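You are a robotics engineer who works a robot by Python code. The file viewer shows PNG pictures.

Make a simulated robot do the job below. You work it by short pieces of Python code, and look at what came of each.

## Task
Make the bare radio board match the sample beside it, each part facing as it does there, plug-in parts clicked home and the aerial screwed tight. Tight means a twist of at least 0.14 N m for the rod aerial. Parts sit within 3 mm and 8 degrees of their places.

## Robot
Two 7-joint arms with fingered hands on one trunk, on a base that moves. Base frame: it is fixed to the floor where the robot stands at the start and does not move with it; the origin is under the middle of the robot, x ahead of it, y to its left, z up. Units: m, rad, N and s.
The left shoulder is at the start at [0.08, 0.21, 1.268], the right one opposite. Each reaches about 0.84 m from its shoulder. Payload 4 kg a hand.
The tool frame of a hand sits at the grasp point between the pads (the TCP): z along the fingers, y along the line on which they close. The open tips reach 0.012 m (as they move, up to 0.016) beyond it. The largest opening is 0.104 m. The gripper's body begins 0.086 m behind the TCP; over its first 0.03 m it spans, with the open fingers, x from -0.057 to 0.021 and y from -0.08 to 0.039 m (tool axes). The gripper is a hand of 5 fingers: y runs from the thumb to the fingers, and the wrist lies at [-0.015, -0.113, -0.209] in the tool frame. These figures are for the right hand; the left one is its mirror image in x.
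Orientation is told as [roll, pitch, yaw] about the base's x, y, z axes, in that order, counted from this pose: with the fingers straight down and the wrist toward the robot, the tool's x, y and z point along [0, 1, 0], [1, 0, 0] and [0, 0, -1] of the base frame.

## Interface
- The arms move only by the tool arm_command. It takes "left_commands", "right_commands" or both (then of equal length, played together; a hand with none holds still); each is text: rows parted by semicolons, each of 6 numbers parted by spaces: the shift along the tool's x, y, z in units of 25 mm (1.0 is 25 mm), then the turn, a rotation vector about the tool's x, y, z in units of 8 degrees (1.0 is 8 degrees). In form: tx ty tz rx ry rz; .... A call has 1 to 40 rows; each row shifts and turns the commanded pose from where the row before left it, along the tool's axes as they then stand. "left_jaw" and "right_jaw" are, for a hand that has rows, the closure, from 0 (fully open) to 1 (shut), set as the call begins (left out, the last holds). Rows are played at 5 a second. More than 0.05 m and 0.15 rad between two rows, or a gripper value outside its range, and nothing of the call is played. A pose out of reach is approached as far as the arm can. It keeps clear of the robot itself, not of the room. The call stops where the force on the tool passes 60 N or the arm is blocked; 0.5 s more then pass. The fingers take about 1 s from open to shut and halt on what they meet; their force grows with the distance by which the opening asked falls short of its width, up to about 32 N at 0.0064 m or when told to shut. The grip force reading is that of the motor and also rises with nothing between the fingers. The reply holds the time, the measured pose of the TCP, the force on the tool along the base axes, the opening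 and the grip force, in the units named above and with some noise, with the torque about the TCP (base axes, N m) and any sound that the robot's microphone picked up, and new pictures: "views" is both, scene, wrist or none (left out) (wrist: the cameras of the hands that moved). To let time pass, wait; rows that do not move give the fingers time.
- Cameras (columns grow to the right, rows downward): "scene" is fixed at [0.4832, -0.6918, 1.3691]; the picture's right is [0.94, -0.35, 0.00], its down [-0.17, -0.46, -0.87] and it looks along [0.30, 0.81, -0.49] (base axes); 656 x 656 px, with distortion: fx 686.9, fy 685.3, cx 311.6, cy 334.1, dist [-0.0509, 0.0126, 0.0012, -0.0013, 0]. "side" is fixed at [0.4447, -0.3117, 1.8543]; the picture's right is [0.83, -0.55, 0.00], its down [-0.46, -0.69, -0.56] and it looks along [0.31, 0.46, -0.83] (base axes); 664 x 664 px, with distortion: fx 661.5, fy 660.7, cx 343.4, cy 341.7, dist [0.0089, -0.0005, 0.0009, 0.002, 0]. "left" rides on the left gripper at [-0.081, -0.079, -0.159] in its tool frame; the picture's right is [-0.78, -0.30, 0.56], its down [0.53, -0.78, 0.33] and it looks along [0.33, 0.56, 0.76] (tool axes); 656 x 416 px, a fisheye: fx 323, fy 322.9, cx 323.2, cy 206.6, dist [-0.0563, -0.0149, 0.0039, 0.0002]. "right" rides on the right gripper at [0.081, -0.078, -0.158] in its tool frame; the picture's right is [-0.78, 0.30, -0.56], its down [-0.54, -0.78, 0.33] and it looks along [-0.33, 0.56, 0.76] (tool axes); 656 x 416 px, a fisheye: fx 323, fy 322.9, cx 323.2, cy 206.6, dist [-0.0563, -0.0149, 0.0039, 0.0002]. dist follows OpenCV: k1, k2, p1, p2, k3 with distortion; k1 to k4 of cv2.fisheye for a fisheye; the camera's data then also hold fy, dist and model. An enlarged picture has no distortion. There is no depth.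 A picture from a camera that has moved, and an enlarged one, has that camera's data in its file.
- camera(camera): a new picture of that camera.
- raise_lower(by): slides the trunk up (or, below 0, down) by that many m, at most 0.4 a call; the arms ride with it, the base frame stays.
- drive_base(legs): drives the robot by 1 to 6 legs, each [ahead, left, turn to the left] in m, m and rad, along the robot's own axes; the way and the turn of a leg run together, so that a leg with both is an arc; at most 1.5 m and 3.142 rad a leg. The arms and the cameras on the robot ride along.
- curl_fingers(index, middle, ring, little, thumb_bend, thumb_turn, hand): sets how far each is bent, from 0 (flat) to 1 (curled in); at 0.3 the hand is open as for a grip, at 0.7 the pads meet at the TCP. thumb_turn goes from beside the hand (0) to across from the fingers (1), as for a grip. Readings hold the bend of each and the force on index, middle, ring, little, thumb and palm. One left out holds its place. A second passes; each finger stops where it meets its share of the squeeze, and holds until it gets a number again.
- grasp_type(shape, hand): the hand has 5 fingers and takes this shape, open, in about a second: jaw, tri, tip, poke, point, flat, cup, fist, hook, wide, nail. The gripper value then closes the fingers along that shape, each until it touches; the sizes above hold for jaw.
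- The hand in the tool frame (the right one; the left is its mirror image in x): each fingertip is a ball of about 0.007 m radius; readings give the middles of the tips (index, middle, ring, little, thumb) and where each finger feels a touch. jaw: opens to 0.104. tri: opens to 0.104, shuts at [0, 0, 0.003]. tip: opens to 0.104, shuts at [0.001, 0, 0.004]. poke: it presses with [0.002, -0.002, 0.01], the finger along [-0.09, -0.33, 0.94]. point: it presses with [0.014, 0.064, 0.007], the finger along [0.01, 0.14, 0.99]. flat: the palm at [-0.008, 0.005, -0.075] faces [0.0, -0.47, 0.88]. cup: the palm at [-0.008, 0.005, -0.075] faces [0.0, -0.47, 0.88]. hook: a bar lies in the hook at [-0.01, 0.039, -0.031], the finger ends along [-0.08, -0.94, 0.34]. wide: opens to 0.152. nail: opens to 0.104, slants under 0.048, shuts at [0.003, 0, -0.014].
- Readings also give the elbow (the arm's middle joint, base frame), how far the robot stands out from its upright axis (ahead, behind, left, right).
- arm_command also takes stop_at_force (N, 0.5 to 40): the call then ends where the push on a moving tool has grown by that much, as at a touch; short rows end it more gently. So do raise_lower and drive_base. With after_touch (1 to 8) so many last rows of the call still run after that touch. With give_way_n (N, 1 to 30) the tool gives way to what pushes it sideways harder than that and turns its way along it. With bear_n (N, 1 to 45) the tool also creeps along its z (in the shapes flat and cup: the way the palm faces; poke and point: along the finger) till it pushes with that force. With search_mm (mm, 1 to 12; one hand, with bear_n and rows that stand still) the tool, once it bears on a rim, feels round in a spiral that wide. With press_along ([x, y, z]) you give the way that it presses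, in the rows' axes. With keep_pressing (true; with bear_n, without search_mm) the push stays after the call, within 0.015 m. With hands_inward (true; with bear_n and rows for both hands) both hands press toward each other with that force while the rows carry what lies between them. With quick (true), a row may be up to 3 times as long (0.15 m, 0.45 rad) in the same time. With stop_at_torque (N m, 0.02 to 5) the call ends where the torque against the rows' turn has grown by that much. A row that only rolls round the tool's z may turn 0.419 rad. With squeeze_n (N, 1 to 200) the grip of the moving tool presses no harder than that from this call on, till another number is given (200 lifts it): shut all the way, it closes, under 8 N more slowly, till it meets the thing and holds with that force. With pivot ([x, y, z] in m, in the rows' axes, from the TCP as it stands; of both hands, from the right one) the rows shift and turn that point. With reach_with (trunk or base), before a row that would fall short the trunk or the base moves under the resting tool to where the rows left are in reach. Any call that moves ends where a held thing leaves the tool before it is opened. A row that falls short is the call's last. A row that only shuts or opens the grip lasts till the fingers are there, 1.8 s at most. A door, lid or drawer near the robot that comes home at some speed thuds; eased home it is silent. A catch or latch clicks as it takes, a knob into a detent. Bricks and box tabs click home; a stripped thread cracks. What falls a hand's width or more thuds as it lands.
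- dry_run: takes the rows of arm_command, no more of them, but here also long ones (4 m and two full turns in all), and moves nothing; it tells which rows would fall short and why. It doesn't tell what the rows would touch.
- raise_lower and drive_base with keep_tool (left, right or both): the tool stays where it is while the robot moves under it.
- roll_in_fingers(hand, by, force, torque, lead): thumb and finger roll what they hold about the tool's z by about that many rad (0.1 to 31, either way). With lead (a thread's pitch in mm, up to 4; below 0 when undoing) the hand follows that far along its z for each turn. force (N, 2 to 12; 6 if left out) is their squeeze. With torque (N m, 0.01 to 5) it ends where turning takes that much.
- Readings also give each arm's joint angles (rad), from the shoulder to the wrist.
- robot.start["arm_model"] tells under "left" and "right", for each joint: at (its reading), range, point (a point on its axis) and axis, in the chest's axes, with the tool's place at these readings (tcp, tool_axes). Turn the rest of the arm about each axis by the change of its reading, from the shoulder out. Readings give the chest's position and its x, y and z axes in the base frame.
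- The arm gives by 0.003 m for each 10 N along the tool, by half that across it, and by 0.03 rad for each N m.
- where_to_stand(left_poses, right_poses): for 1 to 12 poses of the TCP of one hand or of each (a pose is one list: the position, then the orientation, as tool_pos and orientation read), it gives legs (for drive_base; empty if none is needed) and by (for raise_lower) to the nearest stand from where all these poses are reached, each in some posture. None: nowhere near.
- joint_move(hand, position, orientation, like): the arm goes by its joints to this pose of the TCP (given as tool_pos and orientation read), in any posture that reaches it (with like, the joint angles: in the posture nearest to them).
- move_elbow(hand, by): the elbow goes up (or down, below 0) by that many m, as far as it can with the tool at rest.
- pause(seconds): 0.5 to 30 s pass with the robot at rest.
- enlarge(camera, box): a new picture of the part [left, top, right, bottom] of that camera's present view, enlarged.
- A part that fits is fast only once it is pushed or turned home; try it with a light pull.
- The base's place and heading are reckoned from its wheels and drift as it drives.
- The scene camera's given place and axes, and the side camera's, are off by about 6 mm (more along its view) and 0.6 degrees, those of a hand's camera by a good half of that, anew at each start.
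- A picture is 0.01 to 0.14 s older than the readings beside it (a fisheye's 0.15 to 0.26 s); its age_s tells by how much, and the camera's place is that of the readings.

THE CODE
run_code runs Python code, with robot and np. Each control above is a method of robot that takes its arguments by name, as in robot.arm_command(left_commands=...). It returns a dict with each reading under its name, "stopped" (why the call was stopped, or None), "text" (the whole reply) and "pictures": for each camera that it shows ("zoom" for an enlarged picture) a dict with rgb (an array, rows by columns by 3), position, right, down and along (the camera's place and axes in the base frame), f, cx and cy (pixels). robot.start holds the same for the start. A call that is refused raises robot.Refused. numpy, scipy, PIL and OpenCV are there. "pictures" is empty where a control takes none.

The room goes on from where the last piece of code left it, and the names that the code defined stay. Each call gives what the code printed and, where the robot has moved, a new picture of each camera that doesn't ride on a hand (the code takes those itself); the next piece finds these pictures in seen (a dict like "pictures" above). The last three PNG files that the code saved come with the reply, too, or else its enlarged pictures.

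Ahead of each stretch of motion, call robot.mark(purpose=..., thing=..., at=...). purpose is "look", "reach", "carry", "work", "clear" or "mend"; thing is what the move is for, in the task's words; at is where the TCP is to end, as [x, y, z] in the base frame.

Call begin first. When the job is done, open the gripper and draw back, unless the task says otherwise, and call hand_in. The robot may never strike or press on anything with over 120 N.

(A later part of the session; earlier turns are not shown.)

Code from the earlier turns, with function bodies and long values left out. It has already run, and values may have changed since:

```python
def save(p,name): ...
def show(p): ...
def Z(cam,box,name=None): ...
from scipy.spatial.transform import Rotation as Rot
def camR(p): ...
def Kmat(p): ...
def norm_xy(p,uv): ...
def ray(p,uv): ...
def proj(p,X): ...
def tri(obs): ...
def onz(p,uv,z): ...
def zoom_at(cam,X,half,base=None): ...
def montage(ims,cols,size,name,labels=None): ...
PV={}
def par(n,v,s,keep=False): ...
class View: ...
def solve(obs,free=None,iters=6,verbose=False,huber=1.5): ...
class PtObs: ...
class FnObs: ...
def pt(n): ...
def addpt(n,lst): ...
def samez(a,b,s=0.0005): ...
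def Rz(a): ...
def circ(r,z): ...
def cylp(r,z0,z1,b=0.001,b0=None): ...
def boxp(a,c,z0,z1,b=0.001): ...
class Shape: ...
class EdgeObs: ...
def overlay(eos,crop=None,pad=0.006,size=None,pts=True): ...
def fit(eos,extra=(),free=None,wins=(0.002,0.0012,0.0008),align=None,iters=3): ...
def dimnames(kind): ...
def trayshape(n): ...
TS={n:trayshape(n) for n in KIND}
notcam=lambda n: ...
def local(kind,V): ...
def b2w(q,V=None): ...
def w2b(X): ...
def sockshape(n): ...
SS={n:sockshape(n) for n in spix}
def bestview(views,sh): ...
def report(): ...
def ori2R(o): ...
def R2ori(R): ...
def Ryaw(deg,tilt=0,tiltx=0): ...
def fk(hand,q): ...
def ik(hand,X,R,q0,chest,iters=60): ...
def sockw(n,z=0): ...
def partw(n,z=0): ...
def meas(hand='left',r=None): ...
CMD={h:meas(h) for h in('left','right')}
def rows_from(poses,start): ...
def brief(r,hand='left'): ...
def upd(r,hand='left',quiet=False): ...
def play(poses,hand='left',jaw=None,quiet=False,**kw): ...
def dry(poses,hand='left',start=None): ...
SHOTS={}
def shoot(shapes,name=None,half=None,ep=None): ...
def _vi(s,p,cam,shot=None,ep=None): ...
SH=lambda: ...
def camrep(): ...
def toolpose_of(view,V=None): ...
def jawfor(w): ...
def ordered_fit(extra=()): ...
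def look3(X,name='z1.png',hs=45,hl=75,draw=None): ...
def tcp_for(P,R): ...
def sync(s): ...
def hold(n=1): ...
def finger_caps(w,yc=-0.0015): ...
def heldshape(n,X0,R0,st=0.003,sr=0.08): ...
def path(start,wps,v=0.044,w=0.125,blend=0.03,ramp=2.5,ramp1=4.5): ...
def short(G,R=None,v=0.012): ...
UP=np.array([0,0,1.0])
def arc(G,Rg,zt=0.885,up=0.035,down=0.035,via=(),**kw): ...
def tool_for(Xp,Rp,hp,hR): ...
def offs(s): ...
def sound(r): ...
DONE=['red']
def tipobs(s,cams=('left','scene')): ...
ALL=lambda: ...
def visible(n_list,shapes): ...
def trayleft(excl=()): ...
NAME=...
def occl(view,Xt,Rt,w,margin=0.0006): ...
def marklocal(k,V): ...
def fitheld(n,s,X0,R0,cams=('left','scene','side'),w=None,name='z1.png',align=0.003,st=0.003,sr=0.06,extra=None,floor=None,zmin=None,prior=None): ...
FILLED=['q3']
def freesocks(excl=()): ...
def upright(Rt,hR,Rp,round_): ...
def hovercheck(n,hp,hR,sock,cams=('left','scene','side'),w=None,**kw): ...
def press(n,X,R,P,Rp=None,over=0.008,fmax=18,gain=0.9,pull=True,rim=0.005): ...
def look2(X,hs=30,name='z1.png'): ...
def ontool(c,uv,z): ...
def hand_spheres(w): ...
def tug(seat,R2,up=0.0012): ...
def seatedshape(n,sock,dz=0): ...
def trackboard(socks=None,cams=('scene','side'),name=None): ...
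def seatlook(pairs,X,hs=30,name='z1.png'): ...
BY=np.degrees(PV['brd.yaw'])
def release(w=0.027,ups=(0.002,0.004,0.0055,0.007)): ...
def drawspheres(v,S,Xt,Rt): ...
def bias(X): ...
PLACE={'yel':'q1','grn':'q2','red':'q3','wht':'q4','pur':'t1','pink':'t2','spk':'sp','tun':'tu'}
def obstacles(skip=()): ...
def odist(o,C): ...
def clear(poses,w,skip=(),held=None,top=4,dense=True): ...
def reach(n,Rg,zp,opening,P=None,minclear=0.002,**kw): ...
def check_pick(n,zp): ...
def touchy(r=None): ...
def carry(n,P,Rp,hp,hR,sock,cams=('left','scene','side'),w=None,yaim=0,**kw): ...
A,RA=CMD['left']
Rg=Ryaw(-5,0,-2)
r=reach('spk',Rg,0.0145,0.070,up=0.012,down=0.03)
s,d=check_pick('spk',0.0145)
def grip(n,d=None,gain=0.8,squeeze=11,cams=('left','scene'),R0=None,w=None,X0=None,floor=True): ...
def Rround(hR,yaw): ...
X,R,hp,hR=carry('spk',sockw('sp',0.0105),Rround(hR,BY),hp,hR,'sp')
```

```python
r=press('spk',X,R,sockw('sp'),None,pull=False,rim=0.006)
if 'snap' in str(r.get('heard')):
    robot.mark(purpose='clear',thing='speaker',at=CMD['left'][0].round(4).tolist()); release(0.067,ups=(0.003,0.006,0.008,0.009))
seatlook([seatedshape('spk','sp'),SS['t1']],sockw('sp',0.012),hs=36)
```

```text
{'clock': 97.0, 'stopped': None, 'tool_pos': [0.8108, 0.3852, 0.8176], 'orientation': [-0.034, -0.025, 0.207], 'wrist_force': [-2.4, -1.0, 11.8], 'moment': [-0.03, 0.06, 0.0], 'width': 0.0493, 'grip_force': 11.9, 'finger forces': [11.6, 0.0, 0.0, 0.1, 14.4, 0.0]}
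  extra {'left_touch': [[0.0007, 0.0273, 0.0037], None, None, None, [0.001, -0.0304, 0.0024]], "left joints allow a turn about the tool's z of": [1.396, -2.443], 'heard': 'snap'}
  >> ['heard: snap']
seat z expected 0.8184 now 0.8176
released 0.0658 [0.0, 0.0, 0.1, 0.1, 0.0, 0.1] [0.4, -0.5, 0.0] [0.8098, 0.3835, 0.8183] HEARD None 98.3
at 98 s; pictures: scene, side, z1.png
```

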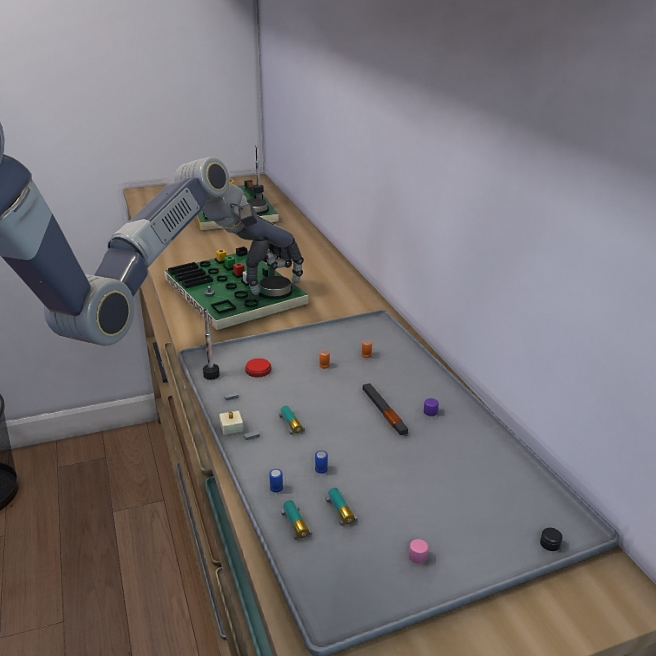

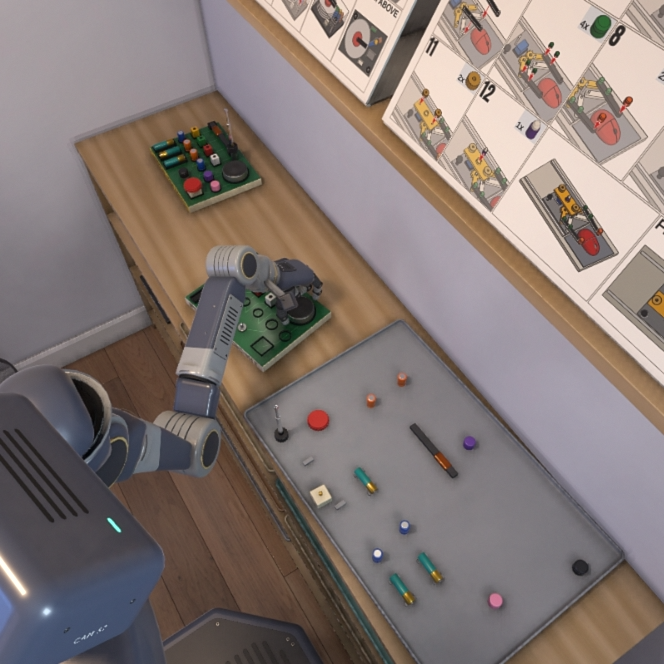

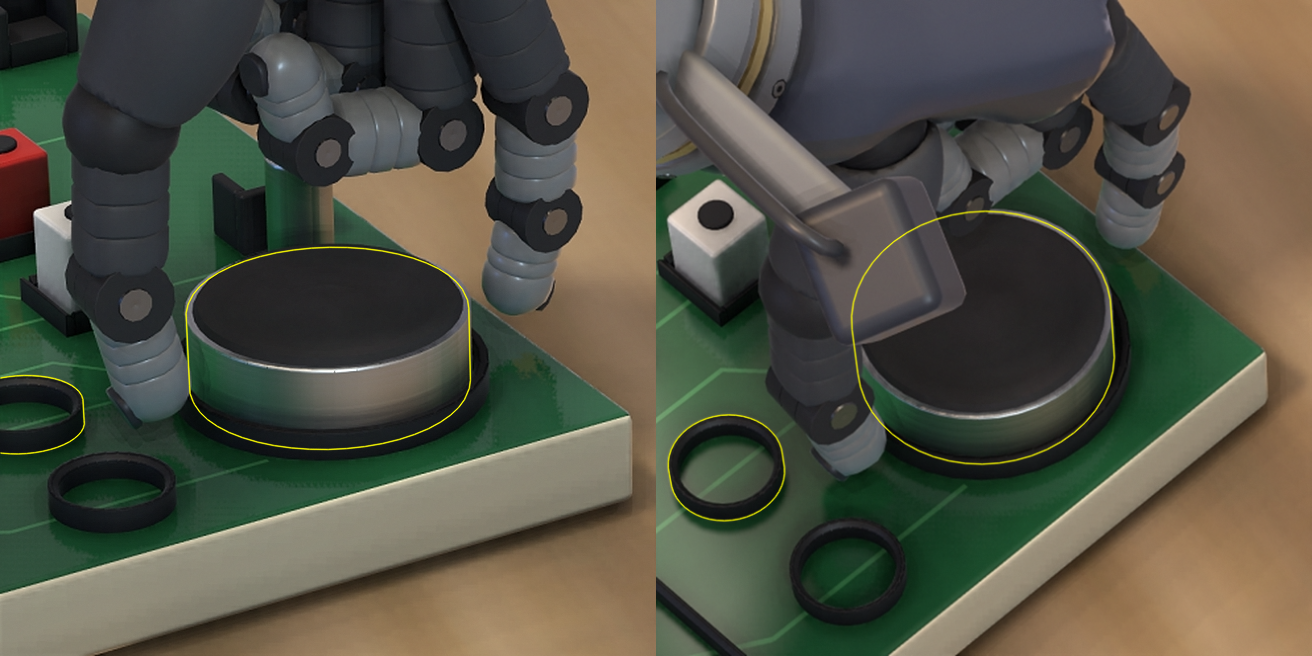

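```python
DONE.append('spk'); FILLED.append('sp')
PLACE.update({'dial':'tu','knob':'pot','nut':'post','bl1':'c1','or1':'c2','or2':'c3','bl2':'c4','bat1':'h2','bat2':'h1','bat3':'h3'})
def scan(n,z,w,yaws,done,sock=None):
    keep=list(DONE); DONE.extend(done)
    for y in yaws:
        R=Ryaw(BY+y,0,-3); print('  ',n,y,clear([(tcp_for(sockw(sock or PLACE[n],z+dz),R),R) for dz in(0,0.008,0.02)],w,skip=[n]+(['tun'] if n=='dial' else []),top=3))
    DONE[:]=keep
scan('tun',0.011,0.037,[0,90],[])
scan('pur',0.011,0.029,[-30,-15,0,15],['tun'])
scan('pink',0.011,0.029,[0,15,30,45],['tun','pur'])
scan('knob',0.015,0.031,[-30,0,30],['tun','pur','pink'])
scan('dial',0.025,0.048,[0,30],['tun','pur','pink','knob'])
D=['tun','pur','pink','knob','dial','bat1','bat2','bat3']
for n in['bl1','or1','or2','bl2']:
    scan(n,0.018,0.025,[-45,-30,0,30,45,60],D); D.append(n)
print('caps before batteries'); D=['tun','pur','pink']
for n in['bl1','or1','or2','bl2']:
    scan(n,0.018,0.025,[0,30,45],D); D.append(n)
```

```text
tun 0 spk 36.0, potshaft 36.4, wht 57.7
   tun 90 potshaft 16.3, h3 64.1, wht 68.3
   pur -30 spk 1.3, tun 17.1, potshaft 18.6
   pur -15 spk -0.2, tun 10.5, potshaft 22.2
   pur 0 spk 1.0, tun 4.0, tshaft 17.2
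   pur 15 tun 0.1, spk 4.9, tshaft 11.5
   pink 0 tun -1.6, spk 3.5, tshaft 9.7
   pink 15 spk 0.8, tun 2.1, tshaft 16.3
   pink 30 spk 0.9, tun 8.5, pur 17.4
   pink 45 spk 3.8, pur 10.9, tun 15.2
   knob -30 potshaft 10.5, pur 12.1, tun 24.9
   knob 0 potshaft 10.5, pur 20.6, wht 34.2
   knob 30 potshaft 10.5, tun 24.9, h3 29.2
   dial 0 pink 6.3, pur 15.2, spk 37.1
   dial 30 pur 7.8, pink 18.2, knob 34.3
   bl1 -45 h1 3.7, bat2 4.0, yel 8.3
   bl1 -30 bat2 -0.0, h1 2.2, yel 2.7
   bl1 0 bat2 -4.1, yel -1.7, h1 1.9
   bl1 30 bat2 0.6, yel 0.7, h1 2.3
   bl1 45 h1 4.1, bat2 4.7, yel 5.7
   bl1 60 h1 7.4, h2 8.1, bat2 9.0
   or1 -45 bat1 1.5, h2 3.2, grn 8.3
   or1 -30 bat1 -1.9, h2 2.2, grn 2.7
   or1 0 bat1 -3.0, grn -1.7, h2 1.9
   or1 30 grn 0.7, h2 3.6, bat1 3.9
   or1 45 h3 5.0, grn 5.7, bat3 5.9
   or1 60 h3 6.1, bl1 6.7, bat3 6.9
   or2 -45 bat3 0.4, h3 3.2, red 8.3
   or2 -30 bat3 -2.3, h3 2.2, red 2.7
   or2 0 red -1.7, bat3 -0.2, h3 2.0
   or2 30 red 0.7, h3 6.6, bat3 7.8
   or2 45 red 5.7, grn 9.5, h3 10.2
   or2 60 or1 6.7, grn 10.1, red 11.4
   bl2 -45 wht 8.2, or2 11.5, pur 11.5
   bl2 -30 wht 2.7, knob 11.7, pur 16.7
   bl2 0 wht -1.7, knob 3.9, or2 22.8
   bl2 30 wht 0.7, knob 7.0, red 13.0
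   bl2 45 wht 5.7, red 9.5, pur 11.8
   bl2 60 or2 6.7, pur 7.0, red 10.1
caps before batteries
   bl1 0 yel -1.7, h1 1.9, h2 18.2
   bl1 30 yel 0.7, h1 2.3, h2 10.2
   bl1 45 h1 4.1, yel 5.7, h2 8.0
   or1 0 grn -1.7, h2 1.9, h3 13.7
   or1 30 grn 0.7, h2 3.6, h3 6.4
   or1 45 h3 5.0, grn 5.7, h2 6.6
   or2 0 red -1.7, h3 2.0, wht 22.4
   or2 30 red 0.7, h3 6.6, grn 13.0
   or2 45 red 5.7, grn 9.5, h3 10.2
   bl2 0 wht -1.7, potshaft 14.5, or2 22.8
   bl2 30 wht 0.7, red 13.0, pur 17.0
   bl2 45 wht 5.7, red 9.5, pur 11.8
at 98 s; pictures: none, as the robot has not moved
```

```python
scan('pur',0.011,0.028,[20,30,40],[])
scan('pink',0.011,0.028,[-30,-20,-10],['pur'])
scan('tun',0.011,0.035,[0,90],['pur','pink'])
def bias(X): return np.array([-0.004*(X[1]-0.10),-0.0018+0.002*np.clip(X[1],0,0.5),0.0003-0.002*np.clip(X[1],0,0.5)])
def leave(n,h=0.03):
    A,RA=CMD['left']; robot.mark(purpose='clear',thing=NAME[n],at=(A+UP*h).round(4).tolist())
    r=play(path(CMD['left'],[(A+UP*h,RA)],v=0.02,ramp=1.5,ramp1=1),quiet=True); print('left',n,'heard',r.get('heard'))
leave('spk',0.022)
Rg=Ryaw(10,0,-3)
r=reach('pur',Rg,0.0140,0.033,up=0.015,down=0.03)
s,d=check_pick('pur',0.0140)
```

```text
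pur 20 spk 6.9, wht 16.1, post 35.0
   pur 30 spk 11.0, wht 11.6, post 35.1
   pur 40 wht 7.9, spk 15.5, potshaft 35.5
   pink -30 spk 15.4, pur 15.6, wht 42.8
   pink -20 spk 10.9, pur 19.5, wht 42.8
   pink -10 spk 6.9, pur 22.5, wht 42.2
   tun 0 pink 3.1, pur 12.6, potshaft 36.4
   tun 90 potshaft 17.2, pur 27.7, pink 29.5
left spk heard None
rows 15 | clear: fer 19.0, spk 33.5, wall 39.5, pin 60.3
{'clock': 103.2, 'stopped': None, 'tool_pos': [0.9066, -0.0192, 0.8023], 'orientation': [-0.001, -0.056, 0.181], 'wrist_force': [0.3, -0.8, 0.5], 'moment': [0.0, 0.02, -0.01], 'width': 0.031, 'grip_force': 0.1, 'finger forces': [0.0, 0.0, 0.0, 0.0, 0.0, 0.0]}
  extra {"left joints allow a turn about the tool's z of": [1.92, -1.396]}
  >> []
elbow [0.5136, 0.0885, 0.9312] [-0.18, 0.579, -0.22, 1.192, -0.264, -1.166, 0.613] tips [-0.0011, 0.0238, 0.0035] [0.0004, -0.0232, 0.0029]
shot [ 0.9063 -0.0193  0.8026] actual-cmd mm [-0.7 -0.8  0.4] rot [-0.06 -0.23  0.24]
part minus pinch, tool mm [-1.1  1.   0.2]
at 103 s; pictures: scene, side, z2.png
```

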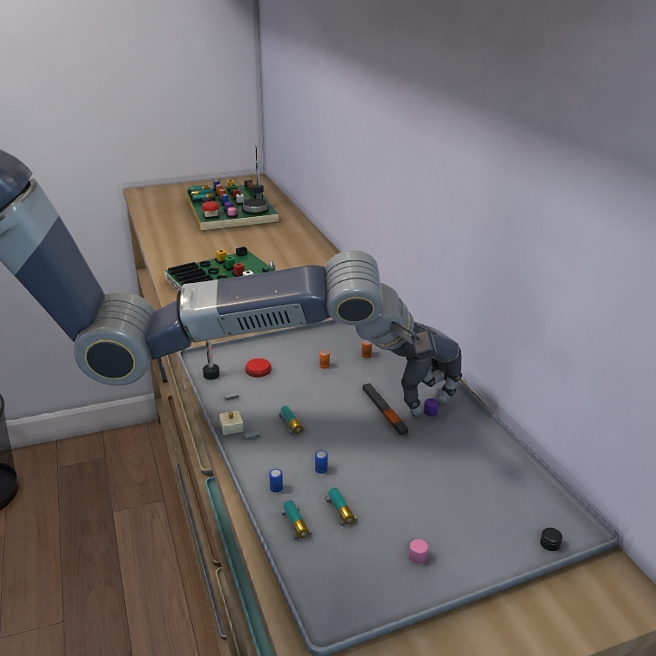

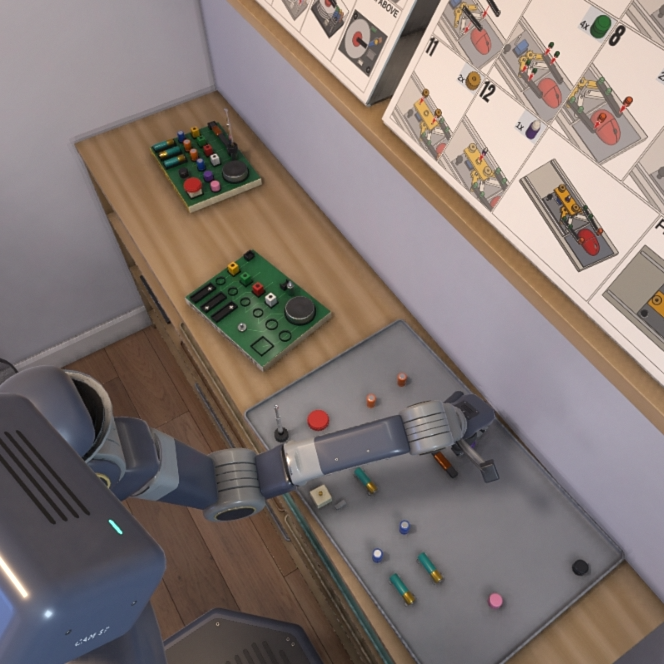

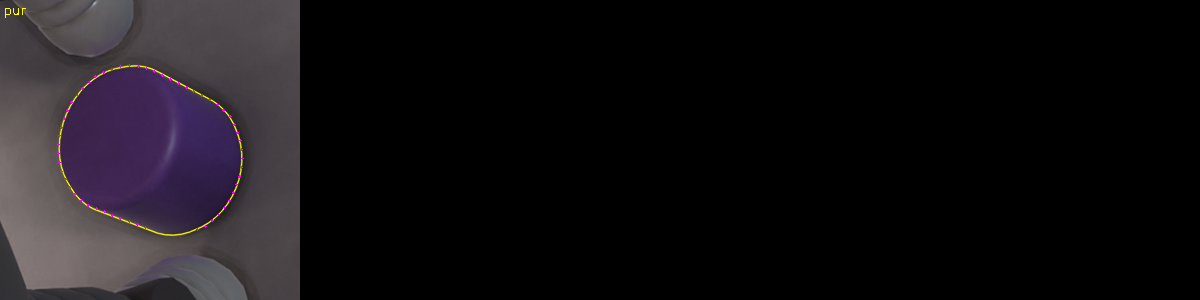

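```python
PIN=np.array([-0.0006,-0.0003,0.0033])
hp,hR=grip('pur')
X,R,hp,hR=carry('pur',sockw('t1',0.009),Rround(hR,BY+28),hp,hR,'t1')
```

```text
{'clock': 104.7, 'stopped': None, 'tool_pos': [0.9066, -0.0191, 0.8022], 'orientation': [-0.001, -0.056, 0.181], 'wrist_force': [-0.6, -0.1, 0.4], 'moment': [0.02, -0.02, 0.0], 'width': 0.0147, 'grip_force': 11.0, 'finger forces': [9.9, 0.0, 0.0, 0.1, 9.8, 0.0]}
  extra {'left_mean force': [-0.05, -0.02, 0.27], 'left_touch': [[-0.0024, 0.0073, 0.0043], None, None, None, [-0.001, -0.0119, 0.0026]], 'right_mean force': [0.03, -0.05, 0.03], "left joints allow a turn about the tool's z of": [1.92, -1.396]}
  >> []
held pur base [ 0.9057 -0.0211  0.7854] tilt/yaw [-0.8 -0.3  0.3] in tool mm [-1.9 -2.4 17.3] sd [0.25, 0.36, 0.28] [1.1, 1.0, 3.2]
shot [ 0.9068 -0.0189  0.8028] actual-cmd mm [-0.2 -0.4  0.7] rot [-0.02 -0.25  0.24]
rows 16 | clear: wht 16.4, spk 16.6, pin 40.8, post 41.3
{'clock': 108.4, 'stopped': None, 'tool_pos': [0.7488, 0.393, 0.8265], 'orientation': [0.013, -0.056, 0.696], 'wrist_force': [0.1, -0.8, -0.1], 'moment': [-0.01, 0.0, 0.0], 'width': 0.0128, 'grip_force': 10.9, 'finger forces': [9.8, 0.1, 0.0, 0.0, 9.9, 0.0]}
  extra {'left_touch': [[-0.0023, 0.0072, 0.0029], None, None, None, [-0.0027, -0.0111, 0.0028]], "left joints allow a turn about the tool's z of": [2.967, -2.967]}
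  >> []
elbow [0.4358, 0.1436, 0.8996] [0.501, 0.335, 0.192, 1.616, -0.07, -1.241, -0.016]
shot [0.7478 0.3929 0.8272] actual-cmd mm [ 0.1 -0.6 -1.9] rot [ 0.09 -0.15  0.22]
held pur base [0.7496 0.3889 0.8101] tilt/yaw [-0.3  0.1 30.2] in tool mm [-4.5 -2.3 16. ] sd [0.1, 0.25, 0.19] [1.2, 0.9, 3.2]
from socket (board axes, mm) [ 2.81 -1.91  7.95] board yaw 11.6
at 108 s; pictures: scene, side, z3.png, z2.png, z1.png
```

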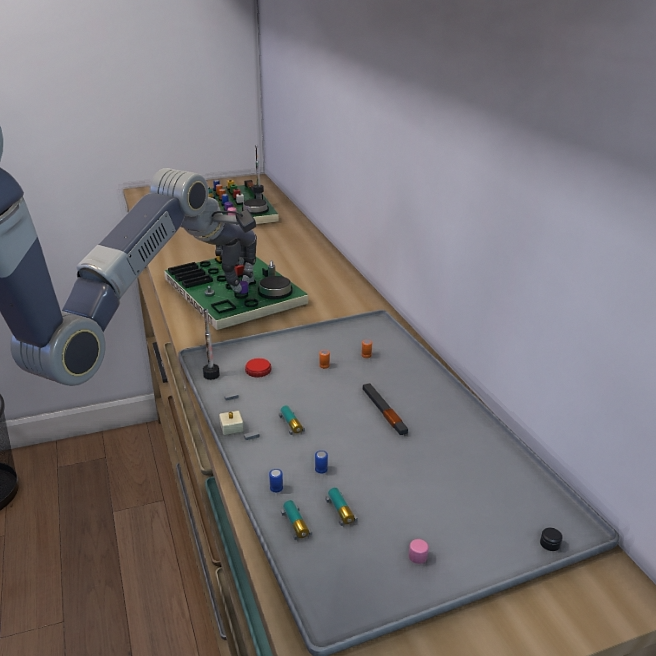

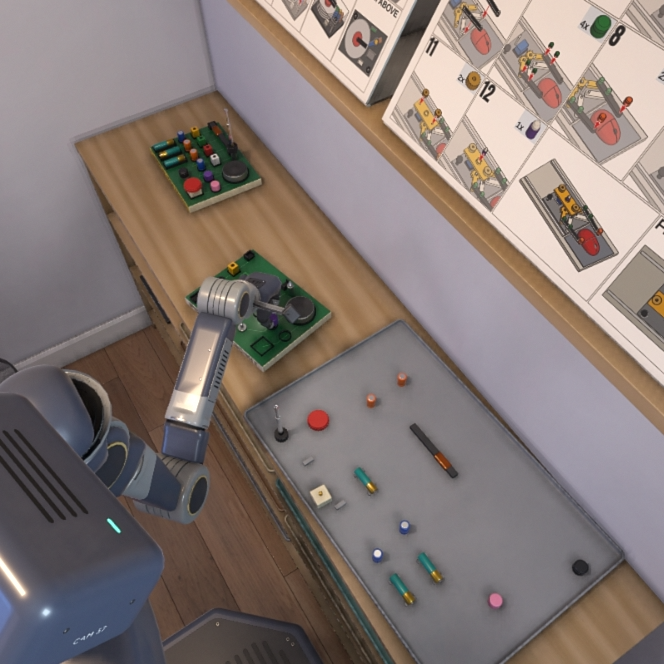

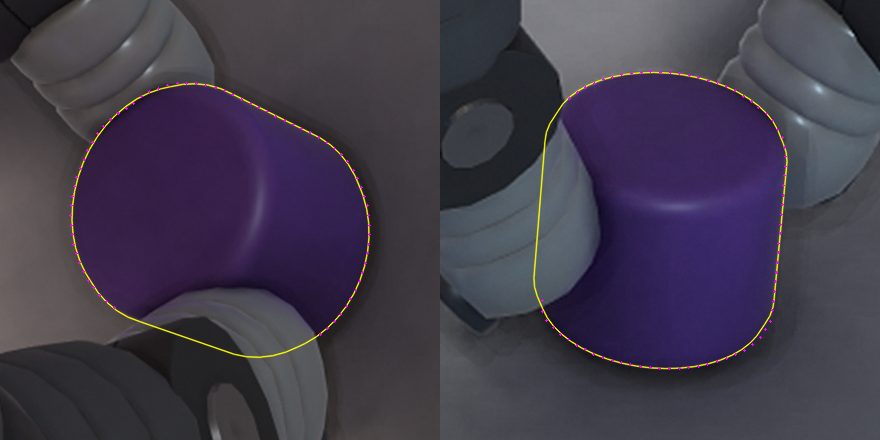

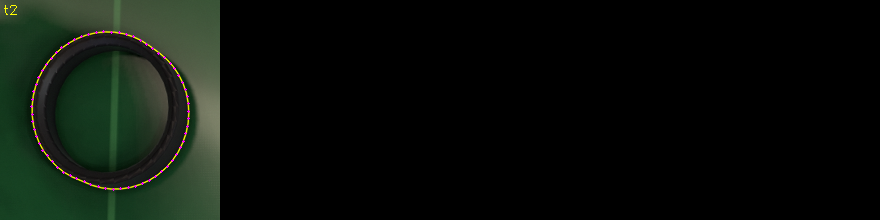

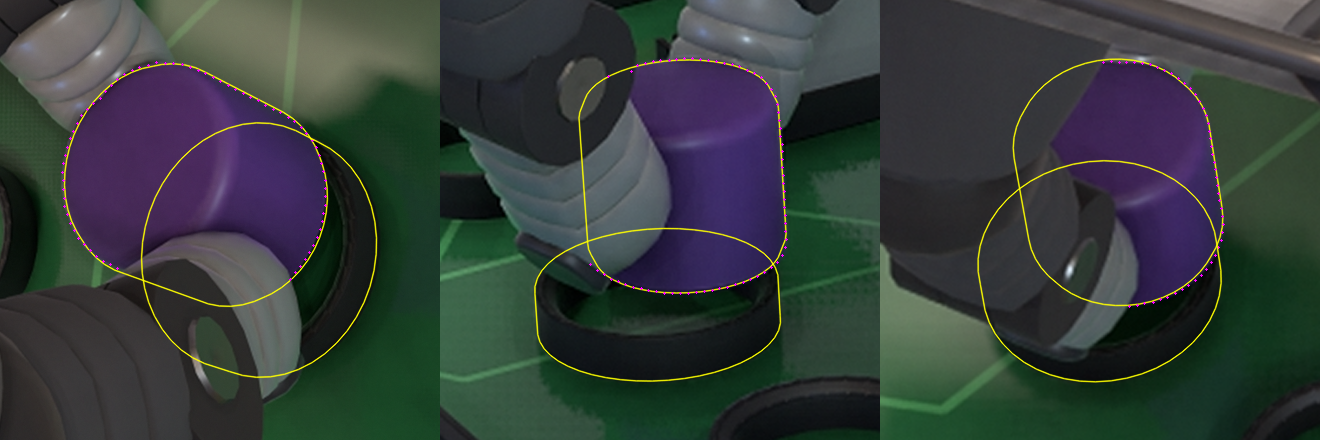

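```python
def press(n,X,R,P,Rp=None,over=0.0075,fmax=18,gain=0.95,rim=0.005,squeeze=None,lead=np.zeros(3)):
    A,RA=CMD['left']; Xt,Rt=toolpose_of(SHOTS[list(SHOTS)[-1]]['view'])
    Q=Rot.from_rotvec(np.cross(R[:,2],UP)).as_matrix() if Rp is None else Rp@R.T
    Q=Rot.from_rotvec(Rot.from_matrix(Q).as_rotvec()*0.8).as_matrix()
    d=np.array(P)-X; h=-d[2]; A2=X+Q@(A-X)+np.r_[gain*d[:2],0]+lead; R2=Q@RA; free=max(h-rim-0.0012,0)
    ds=[free*0.2,free*0.6,free]+list(np.arange(free+0.002,h+over-0.0005,0.002))+[h+over]
    robot.mark(purpose='work',thing=NAME[n],at=(A2-UP*h).round(4).tolist())
    r=play([(A2-UP*x,R2) for x in ds],stop_at_force=fmax,**({'squeeze_n':squeeze} if squeeze else {})); sound(r)
    print('seat z expected',round(Xt[2]-h,4),'now',r['left_tool_pos'][2]); return r
def finish(n,r,w,shapes=(),hs=30,sock=None):
    sock=sock or PLACE[n]
    if 'snap' in str(r.get('heard')):
        robot.mark(purpose='clear',thing=NAME[n],at=(CMD['left'][0]+UP*0.007).round(4).tolist()); r=release(w,ups=(0.0025,0.005,0.0065,0.008))
        if not r.get('heard'): DONE.append(n); FILLED.append(sock)
    seatlook(list(shapes) or [seatedshape(n,sock)],sockw(sock,0.012),hs=hs)
lead=CMD['left'][1]@np.array([0.0003,0,0])
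r=press('pur',X,R,sockw('t1'),lead=lead)
finish('pur',r,0.031)
```

```text
{'clock': 110.6, 'stopped': None, 'tool_pos': [0.7444, 0.394, 0.8168], 'orientation': [0.009, -0.064, 0.692], 'wrist_force': [3.2, -0.3, 6.5], 'moment': [-0.04, -0.06, 0.01], 'width': 0.0138, 'grip_force': 11.0, 'finger forces': [12.4, 0.0, 0.0, 0.1, 10.3, 0.0]}
  extra {'left_touch': [[-0.0021, 0.0094, 0.0044], None, None, None, [-0.0022, -0.0103, 0.003]], "left joints allow a turn about the tool's z of": [2.967, -2.967], 'heard': 'snap'}
  >> ['heard: snap']
seat z expected 0.8183 now 0.8168
released 0.0296 [0.0, 0.0, 0.1, 0.0, 0.0, 0.0] [0.5, -0.1, -0.1] [0.7421, 0.3944, 0.8213] HEARD None 112.0
at 112 s; pictures: scene, side, z1.png
```

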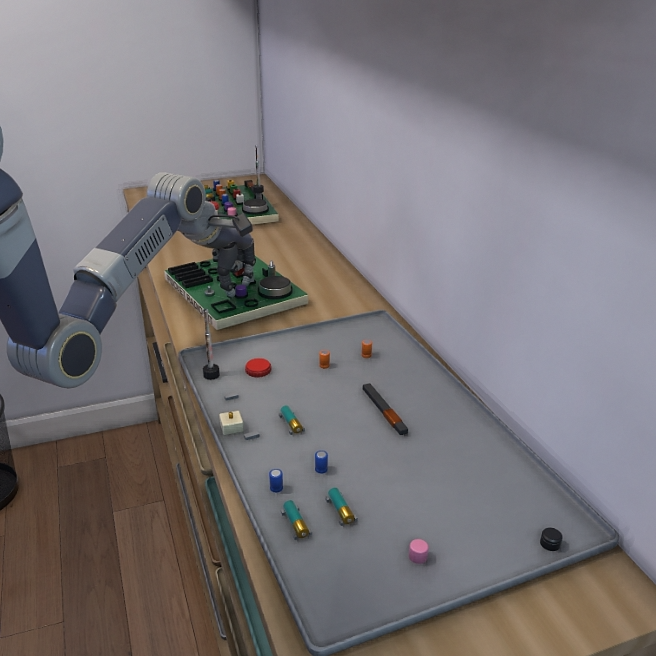

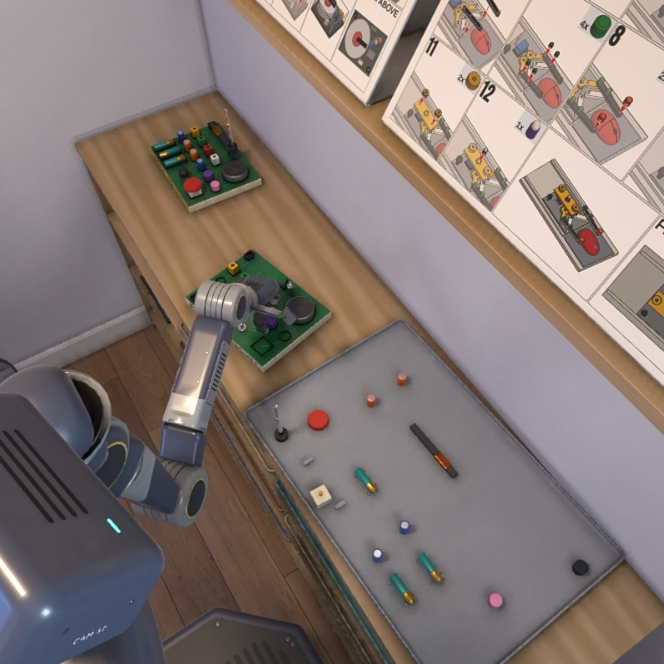

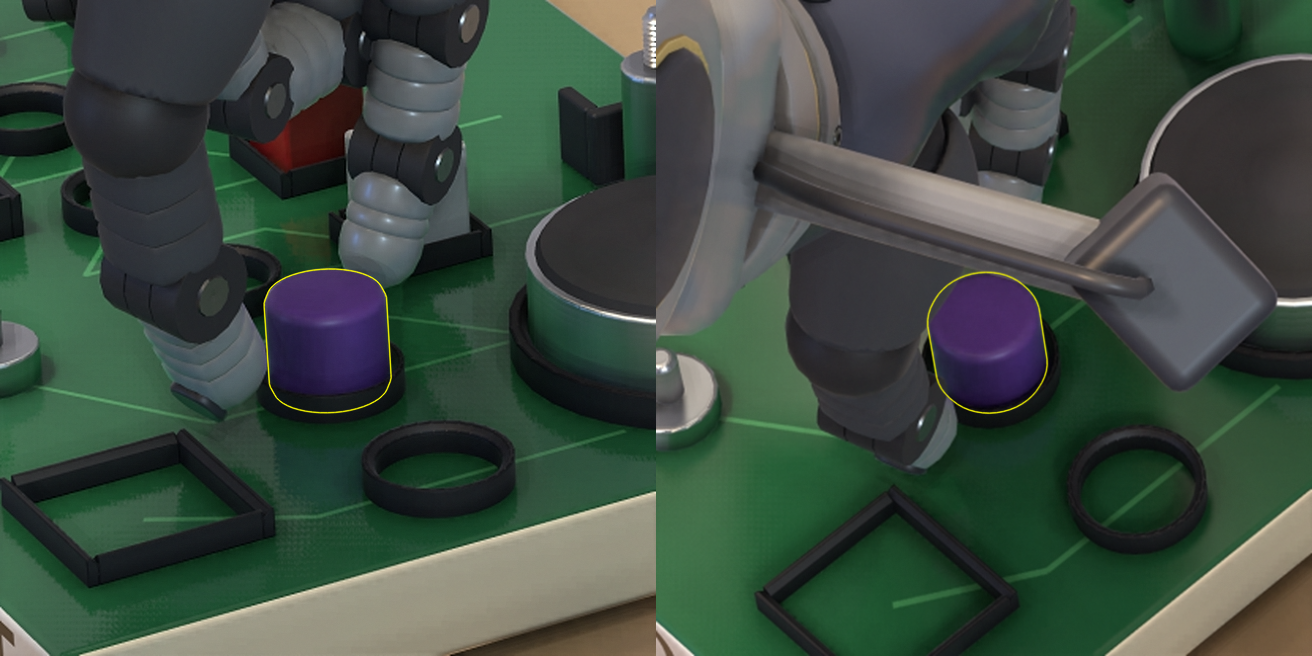

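```python
PIN=np.array([0.0,-0.0003,0.0033])
Rg=Ryaw(-22,0,-3)
r=reach('pink',Rg,0.0142,0.032,up=0.03,down=0.03)
s,d=check_pick('pink',0.0142)
```

```text
rows 21 | clear: pur 23.0, spk 28.5, wht 31.6, pin 50.8
{'clock': 116.6, 'stopped': None, 'tool_pos': [0.7688, -0.2461, 0.8023], 'orientation': [0.004, -0.052, -0.383], 'wrist_force': [-0.4, 0.1, 0.3], 'moment': [0.05, 0.0, 0.0], 'width': 0.0291, 'grip_force': 0.1, 'finger forces': [0.0, 0.0, 0.0, 0.0, 0.1, 0.0]}
  extra {"left joints allow a turn about the tool's z of": [2.094, -1.571]}
  >> []
elbow [0.4897, 0.0538, 0.9256] [-0.482, 0.543, -0.48, 1.292, -0.14, -1.187, 0.604] tips [0.0001, 0.0231, 0.0057] [-0.0002, -0.0245, 0.0044]
shot [ 0.7684 -0.2465  0.8028] actual-cmd mm [ 0.3 -2.3  0.1] rot [ 0.32 -0.26 -0.  ]
part minus pinch, tool mm [ 0.9  0.8 -0.1]
at 117 s; pictures: scene, side, z2.png
```

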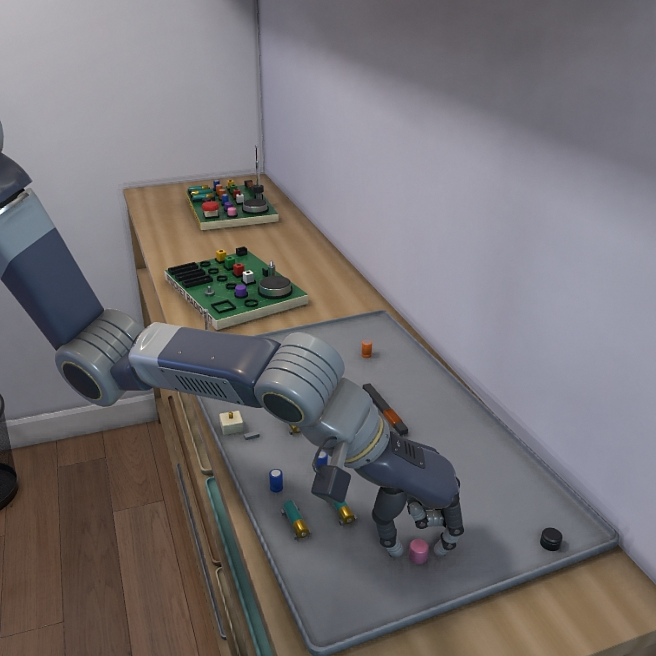

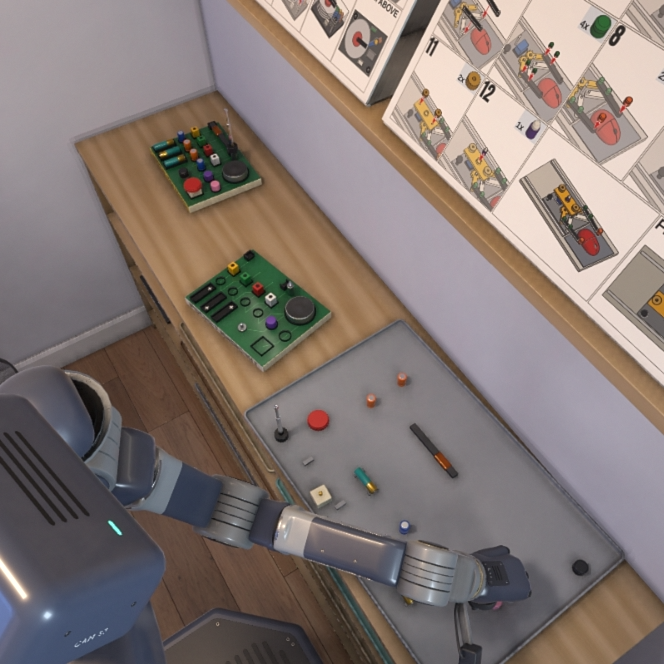

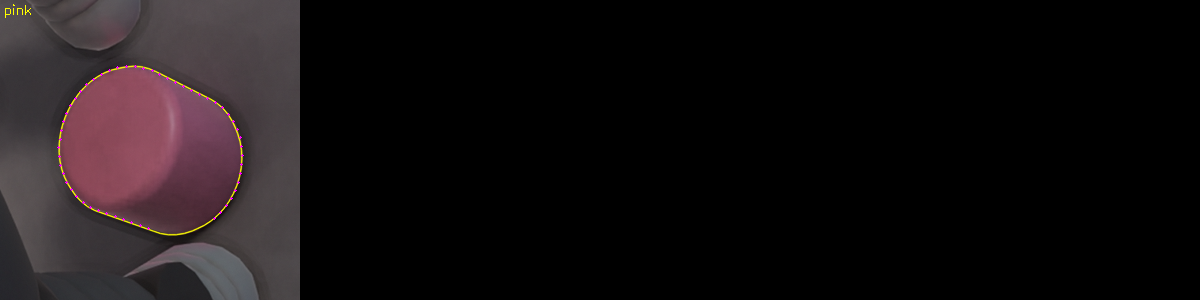

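```python
hp,hR=grip('pink',squeeze=8)
X,R,hp,hR=carry('pink',sockw('t2',0.0095),Rround(hR,BY-22),hp,hR,'t2')
```

```text
{'clock': 117.7, 'stopped': None, 'tool_pos': [0.7689, -0.2458, 0.8023], 'orientation': [0.004, -0.052, -0.383], 'wrist_force': [0.3, -0.3, 0.4], 'moment': [0.01, 0.02, 0.0], 'width': 0.0132, 'grip_force': 8.5, 'finger forces': [6.9, 0.0, 0.0, 0.0, 6.8, 0.0]}
  extra {'left_mean force': [-0.1, 0.22, -0.21], 'left_touch': [[0.0004, 0.0086, 0.0041], None, None, None, [-0.0003, -0.0108, 0.0031]], 'right_mean force': [-0.19, 0.22, -0.06], "left joints allow a turn about the tool's z of": [2.094, -1.571]}
  >> []
held pink base [ 0.7676 -0.2451  0.7856] tilt/yaw [-0.7  0.3  0.2] in tool mm [ 0.6 -2.  16.9] sd [0.21, 0.26, 0.28] [1.0, 1.1, 3.2]
shot [ 0.7683 -0.2462  0.8025] actual-cmd mm [ 0.2 -2.1 -0.1] rot [ 0.33 -0.24  0.02]
rows 20 | clear: spk 16.8, pur 18.4, wht 53.2, pin 58.0
{'clock': 123.1, 'stopped': None, 'tool_pos': [0.7546, 0.35, 0.8292], 'orientation': [0.025, -0.052, -0.181], 'wrist_force': [0.9, -0.3, -1.1], 'moment': [-0.02, 0.0, 0.01], 'width': 0.0121, 'grip_force': 8.4, 'finger forces': [7.7, 0.0, 0.0, 0.0, 7.7, 0.0]}
  extra {'left_touch': [[0.0005, 0.0083, 0.0033], None, None, None, [0.0001, -0.0112, 0.0036]], "left joints allow a turn about the tool's z of": [2.443, -3.84]}
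  >> []
elbow [0.4491, 0.1769, 0.91] [0.696, 0.438, 0.134, 1.485, 0.51, -1.499, -0.944]
shot [0.7545 0.3514 0.8285] actual-cmd mm [-1.6 -0.6 -0.5] rot [0.31 0.01 0.13]
held pink base [0.7542 0.352  0.8118] tilt/yaw [-0.3 -0.6 11.9] in tool mm [ 0.7 -1.4 17.2] sd [0.15, 0.2, 0.18] [1.0, 1.2, 3.2]
from socket (board axes, mm) [-0.16 -0.08  9.68] board yaw 11.6
at 123 s; pictures: scene, side, z3.png, z2.png, z1.png
```

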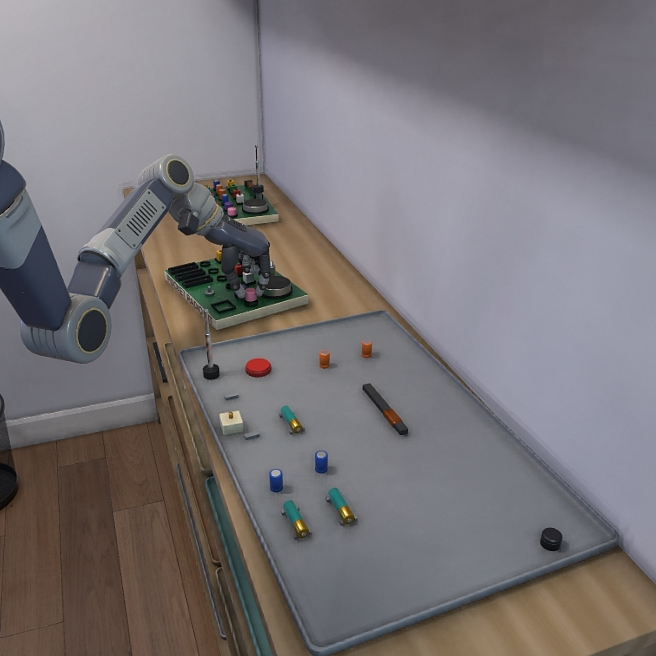

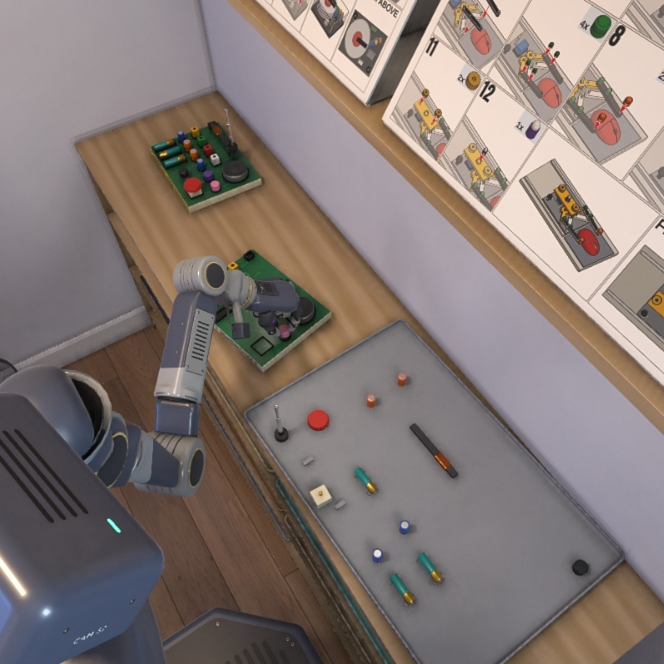

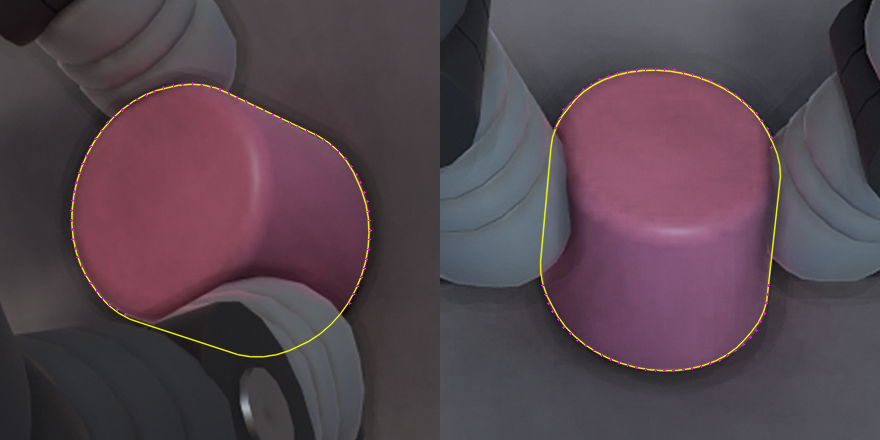

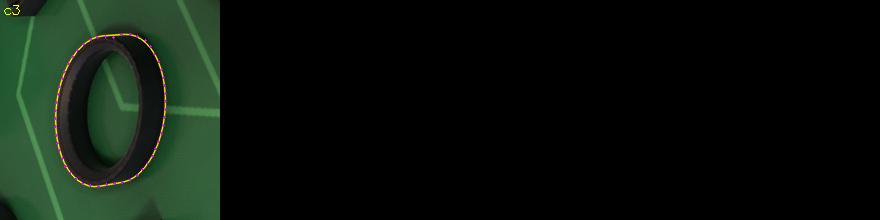

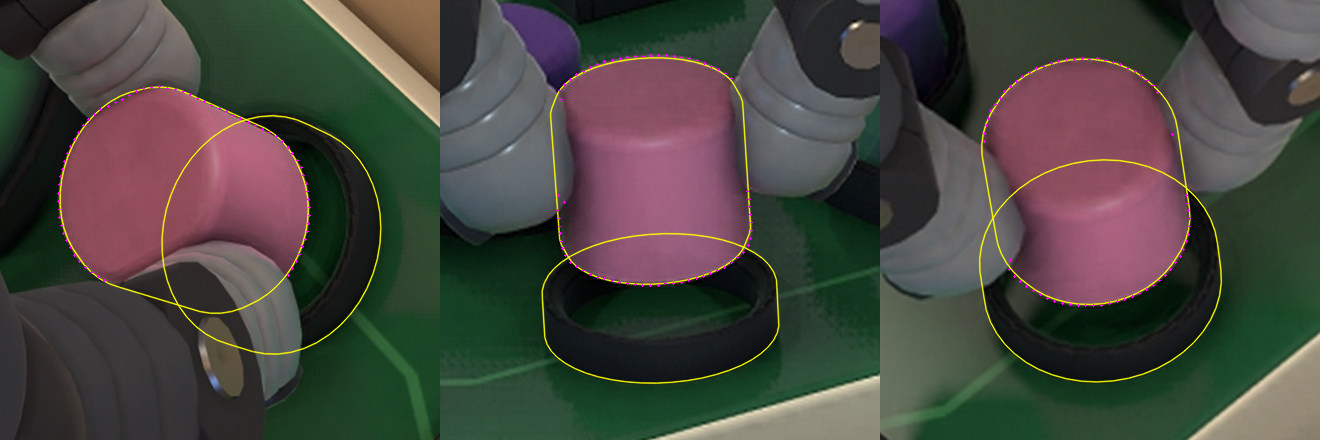

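```python
r=press('pink',X,R,sockw('t2'),squeeze=11)
finish('pink',r,0.030)
Rg=Ryaw(np.degrees(PV['tun.yaw'])-90,0,-2.5); G=tcp_for(partw('tun',0.0135),Rg)
via=[((0.765,0.30,0.885),None),((0.745,0.09,0.89),None),((0.67,0.035,0.885),Rg)]
pp=arc(G,Rg,via=via,up=0.03); print(len(pp),clear(pp[1:],0.040,skip=['tun'],top=6)); r=dry(pp)
scan('tun',0.011,0.037,[-90],[])
```

```text
{'clock': 125.3, 'stopped': None, 'tool_pos': [0.7548, 0.3514, 0.817], 'orientation': [0.021, -0.052, -0.18], 'wrist_force': [-1.3, 0.5, 11.7], 'moment': [-0.03, 0.02, -0.01], 'width': 0.012, 'grip_force': 10.9, 'finger forces': [11.5, 0.0, 0.0, 0.1, 12.5, 0.0]}
  extra {'left_touch': [[-0.0014, 0.0075, 0.0044], None, None, None, [-0.0002, -0.0104, 0.0036]], "left joints allow a turn about the tool's z of": [2.269, -3.84], 'heard': 'snap'}
  >> ['heard: snap']
seat z expected 0.8194 now 0.817
released 0.027 [0.0, 0.0, 0.0, 0.1, 0.0, 0.1] [-0.6, 0.9, -0.3] [0.7562, 0.3517, 0.8188] HEARD None 126.6
19 blk2 8.3, pink 21.6, spk 29.1, blk1 29.5, pur 34.3, rod 44.6
every row is in reach
left fingertips at the last pose, as now bent (base frame): [[0.635, 0.019, 0.797], [0.647, 0.049, 0.851], [0.663, 0.05, 0.859], [0.674, 0.05, 0.865], [0.639, 0.065, 0.797]]
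   tun -90 potshaft 16.6, pink 25.2, pur 28.3
at 127 s; pictures: scene, side, z1.png
```

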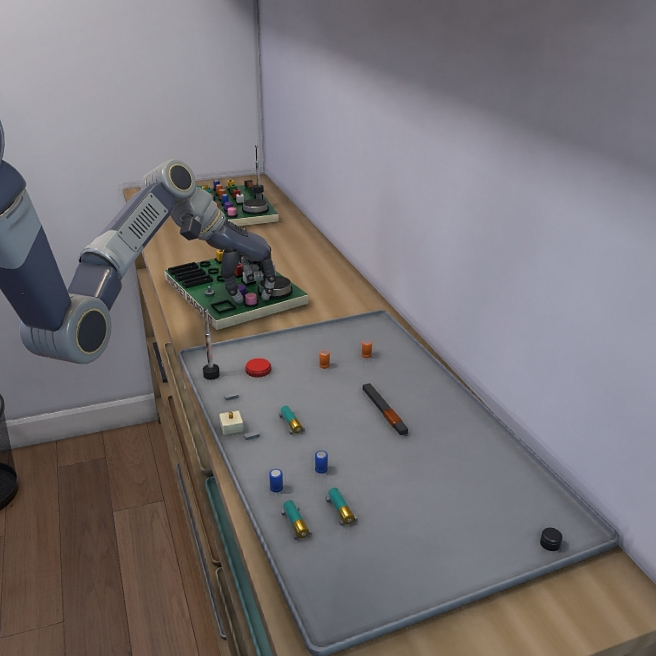

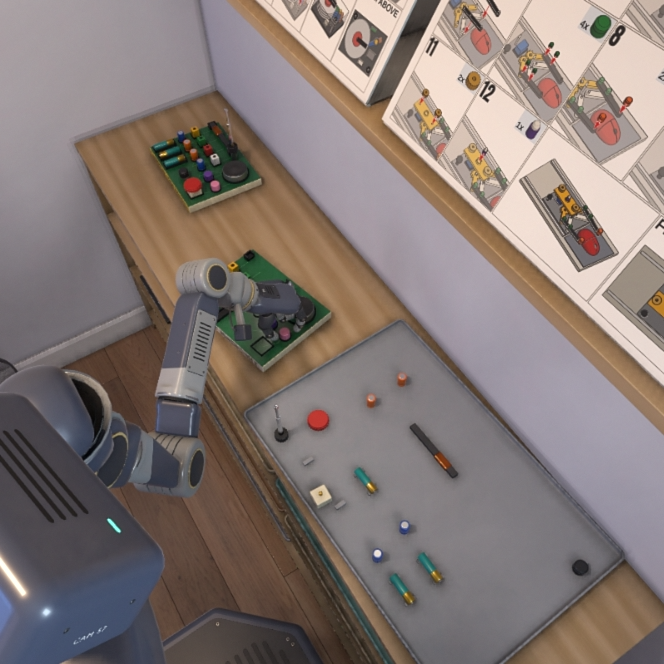

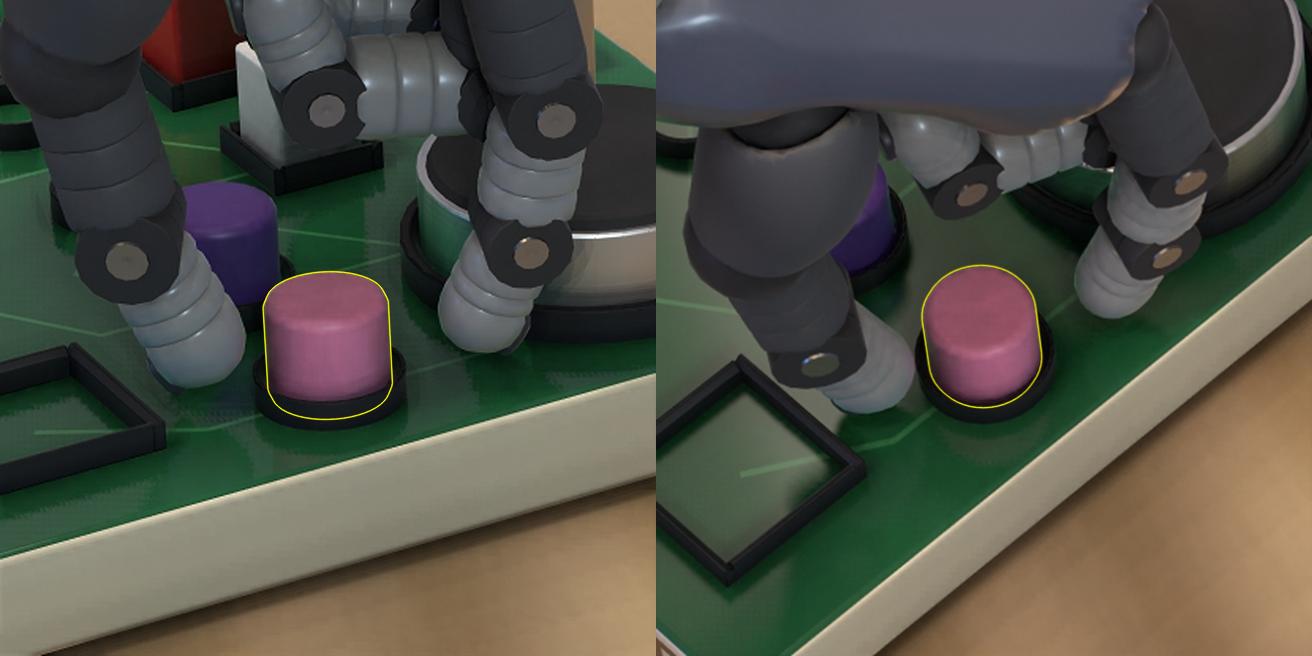

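```python
r=reach('tun',Rg,0.0135,0.040,via=via,up=0.03)
s,d=check_pick('tun',0.0135)
```

```text
rows 19 | clear: blk2 8.4, pink 21.7, blk1 28.0, spk 29.1
{'clock': 130.8, 'stopped': None, 'tool_pos': [0.6377, 0.0423, 0.8011], 'orientation': [0.003, -0.043, -1.646], 'wrist_force': [-0.2, -0.1, -0.6], 'moment': [0.01, 0.01, -0.03], 'width': 0.0348, 'grip_force': 0.0, 'finger forces': [0.0, 0.0, 0.0, 0.0, 0.0, 0.1]}
  extra {"left joints allow a turn about the tool's z of": [2.793, -1.222]}
  >> []
elbow [0.3849, 0.136, 0.8908] [0.613, 0.162, -0.478, 1.747, 0.812, -1.936, -1.508] tips [0.0002, 0.0271, 0.0041] [0.0, -0.028, 0.0028]
shot [0.638  0.0442 0.8026] actual-cmd mm [-0.  -0.7  0.5] rot [-0.06 -0.12  0.12]
part minus pinch, tool mm [0.3 1.  0.3]
at 131 s; pictures: scene, side, z2.png
```

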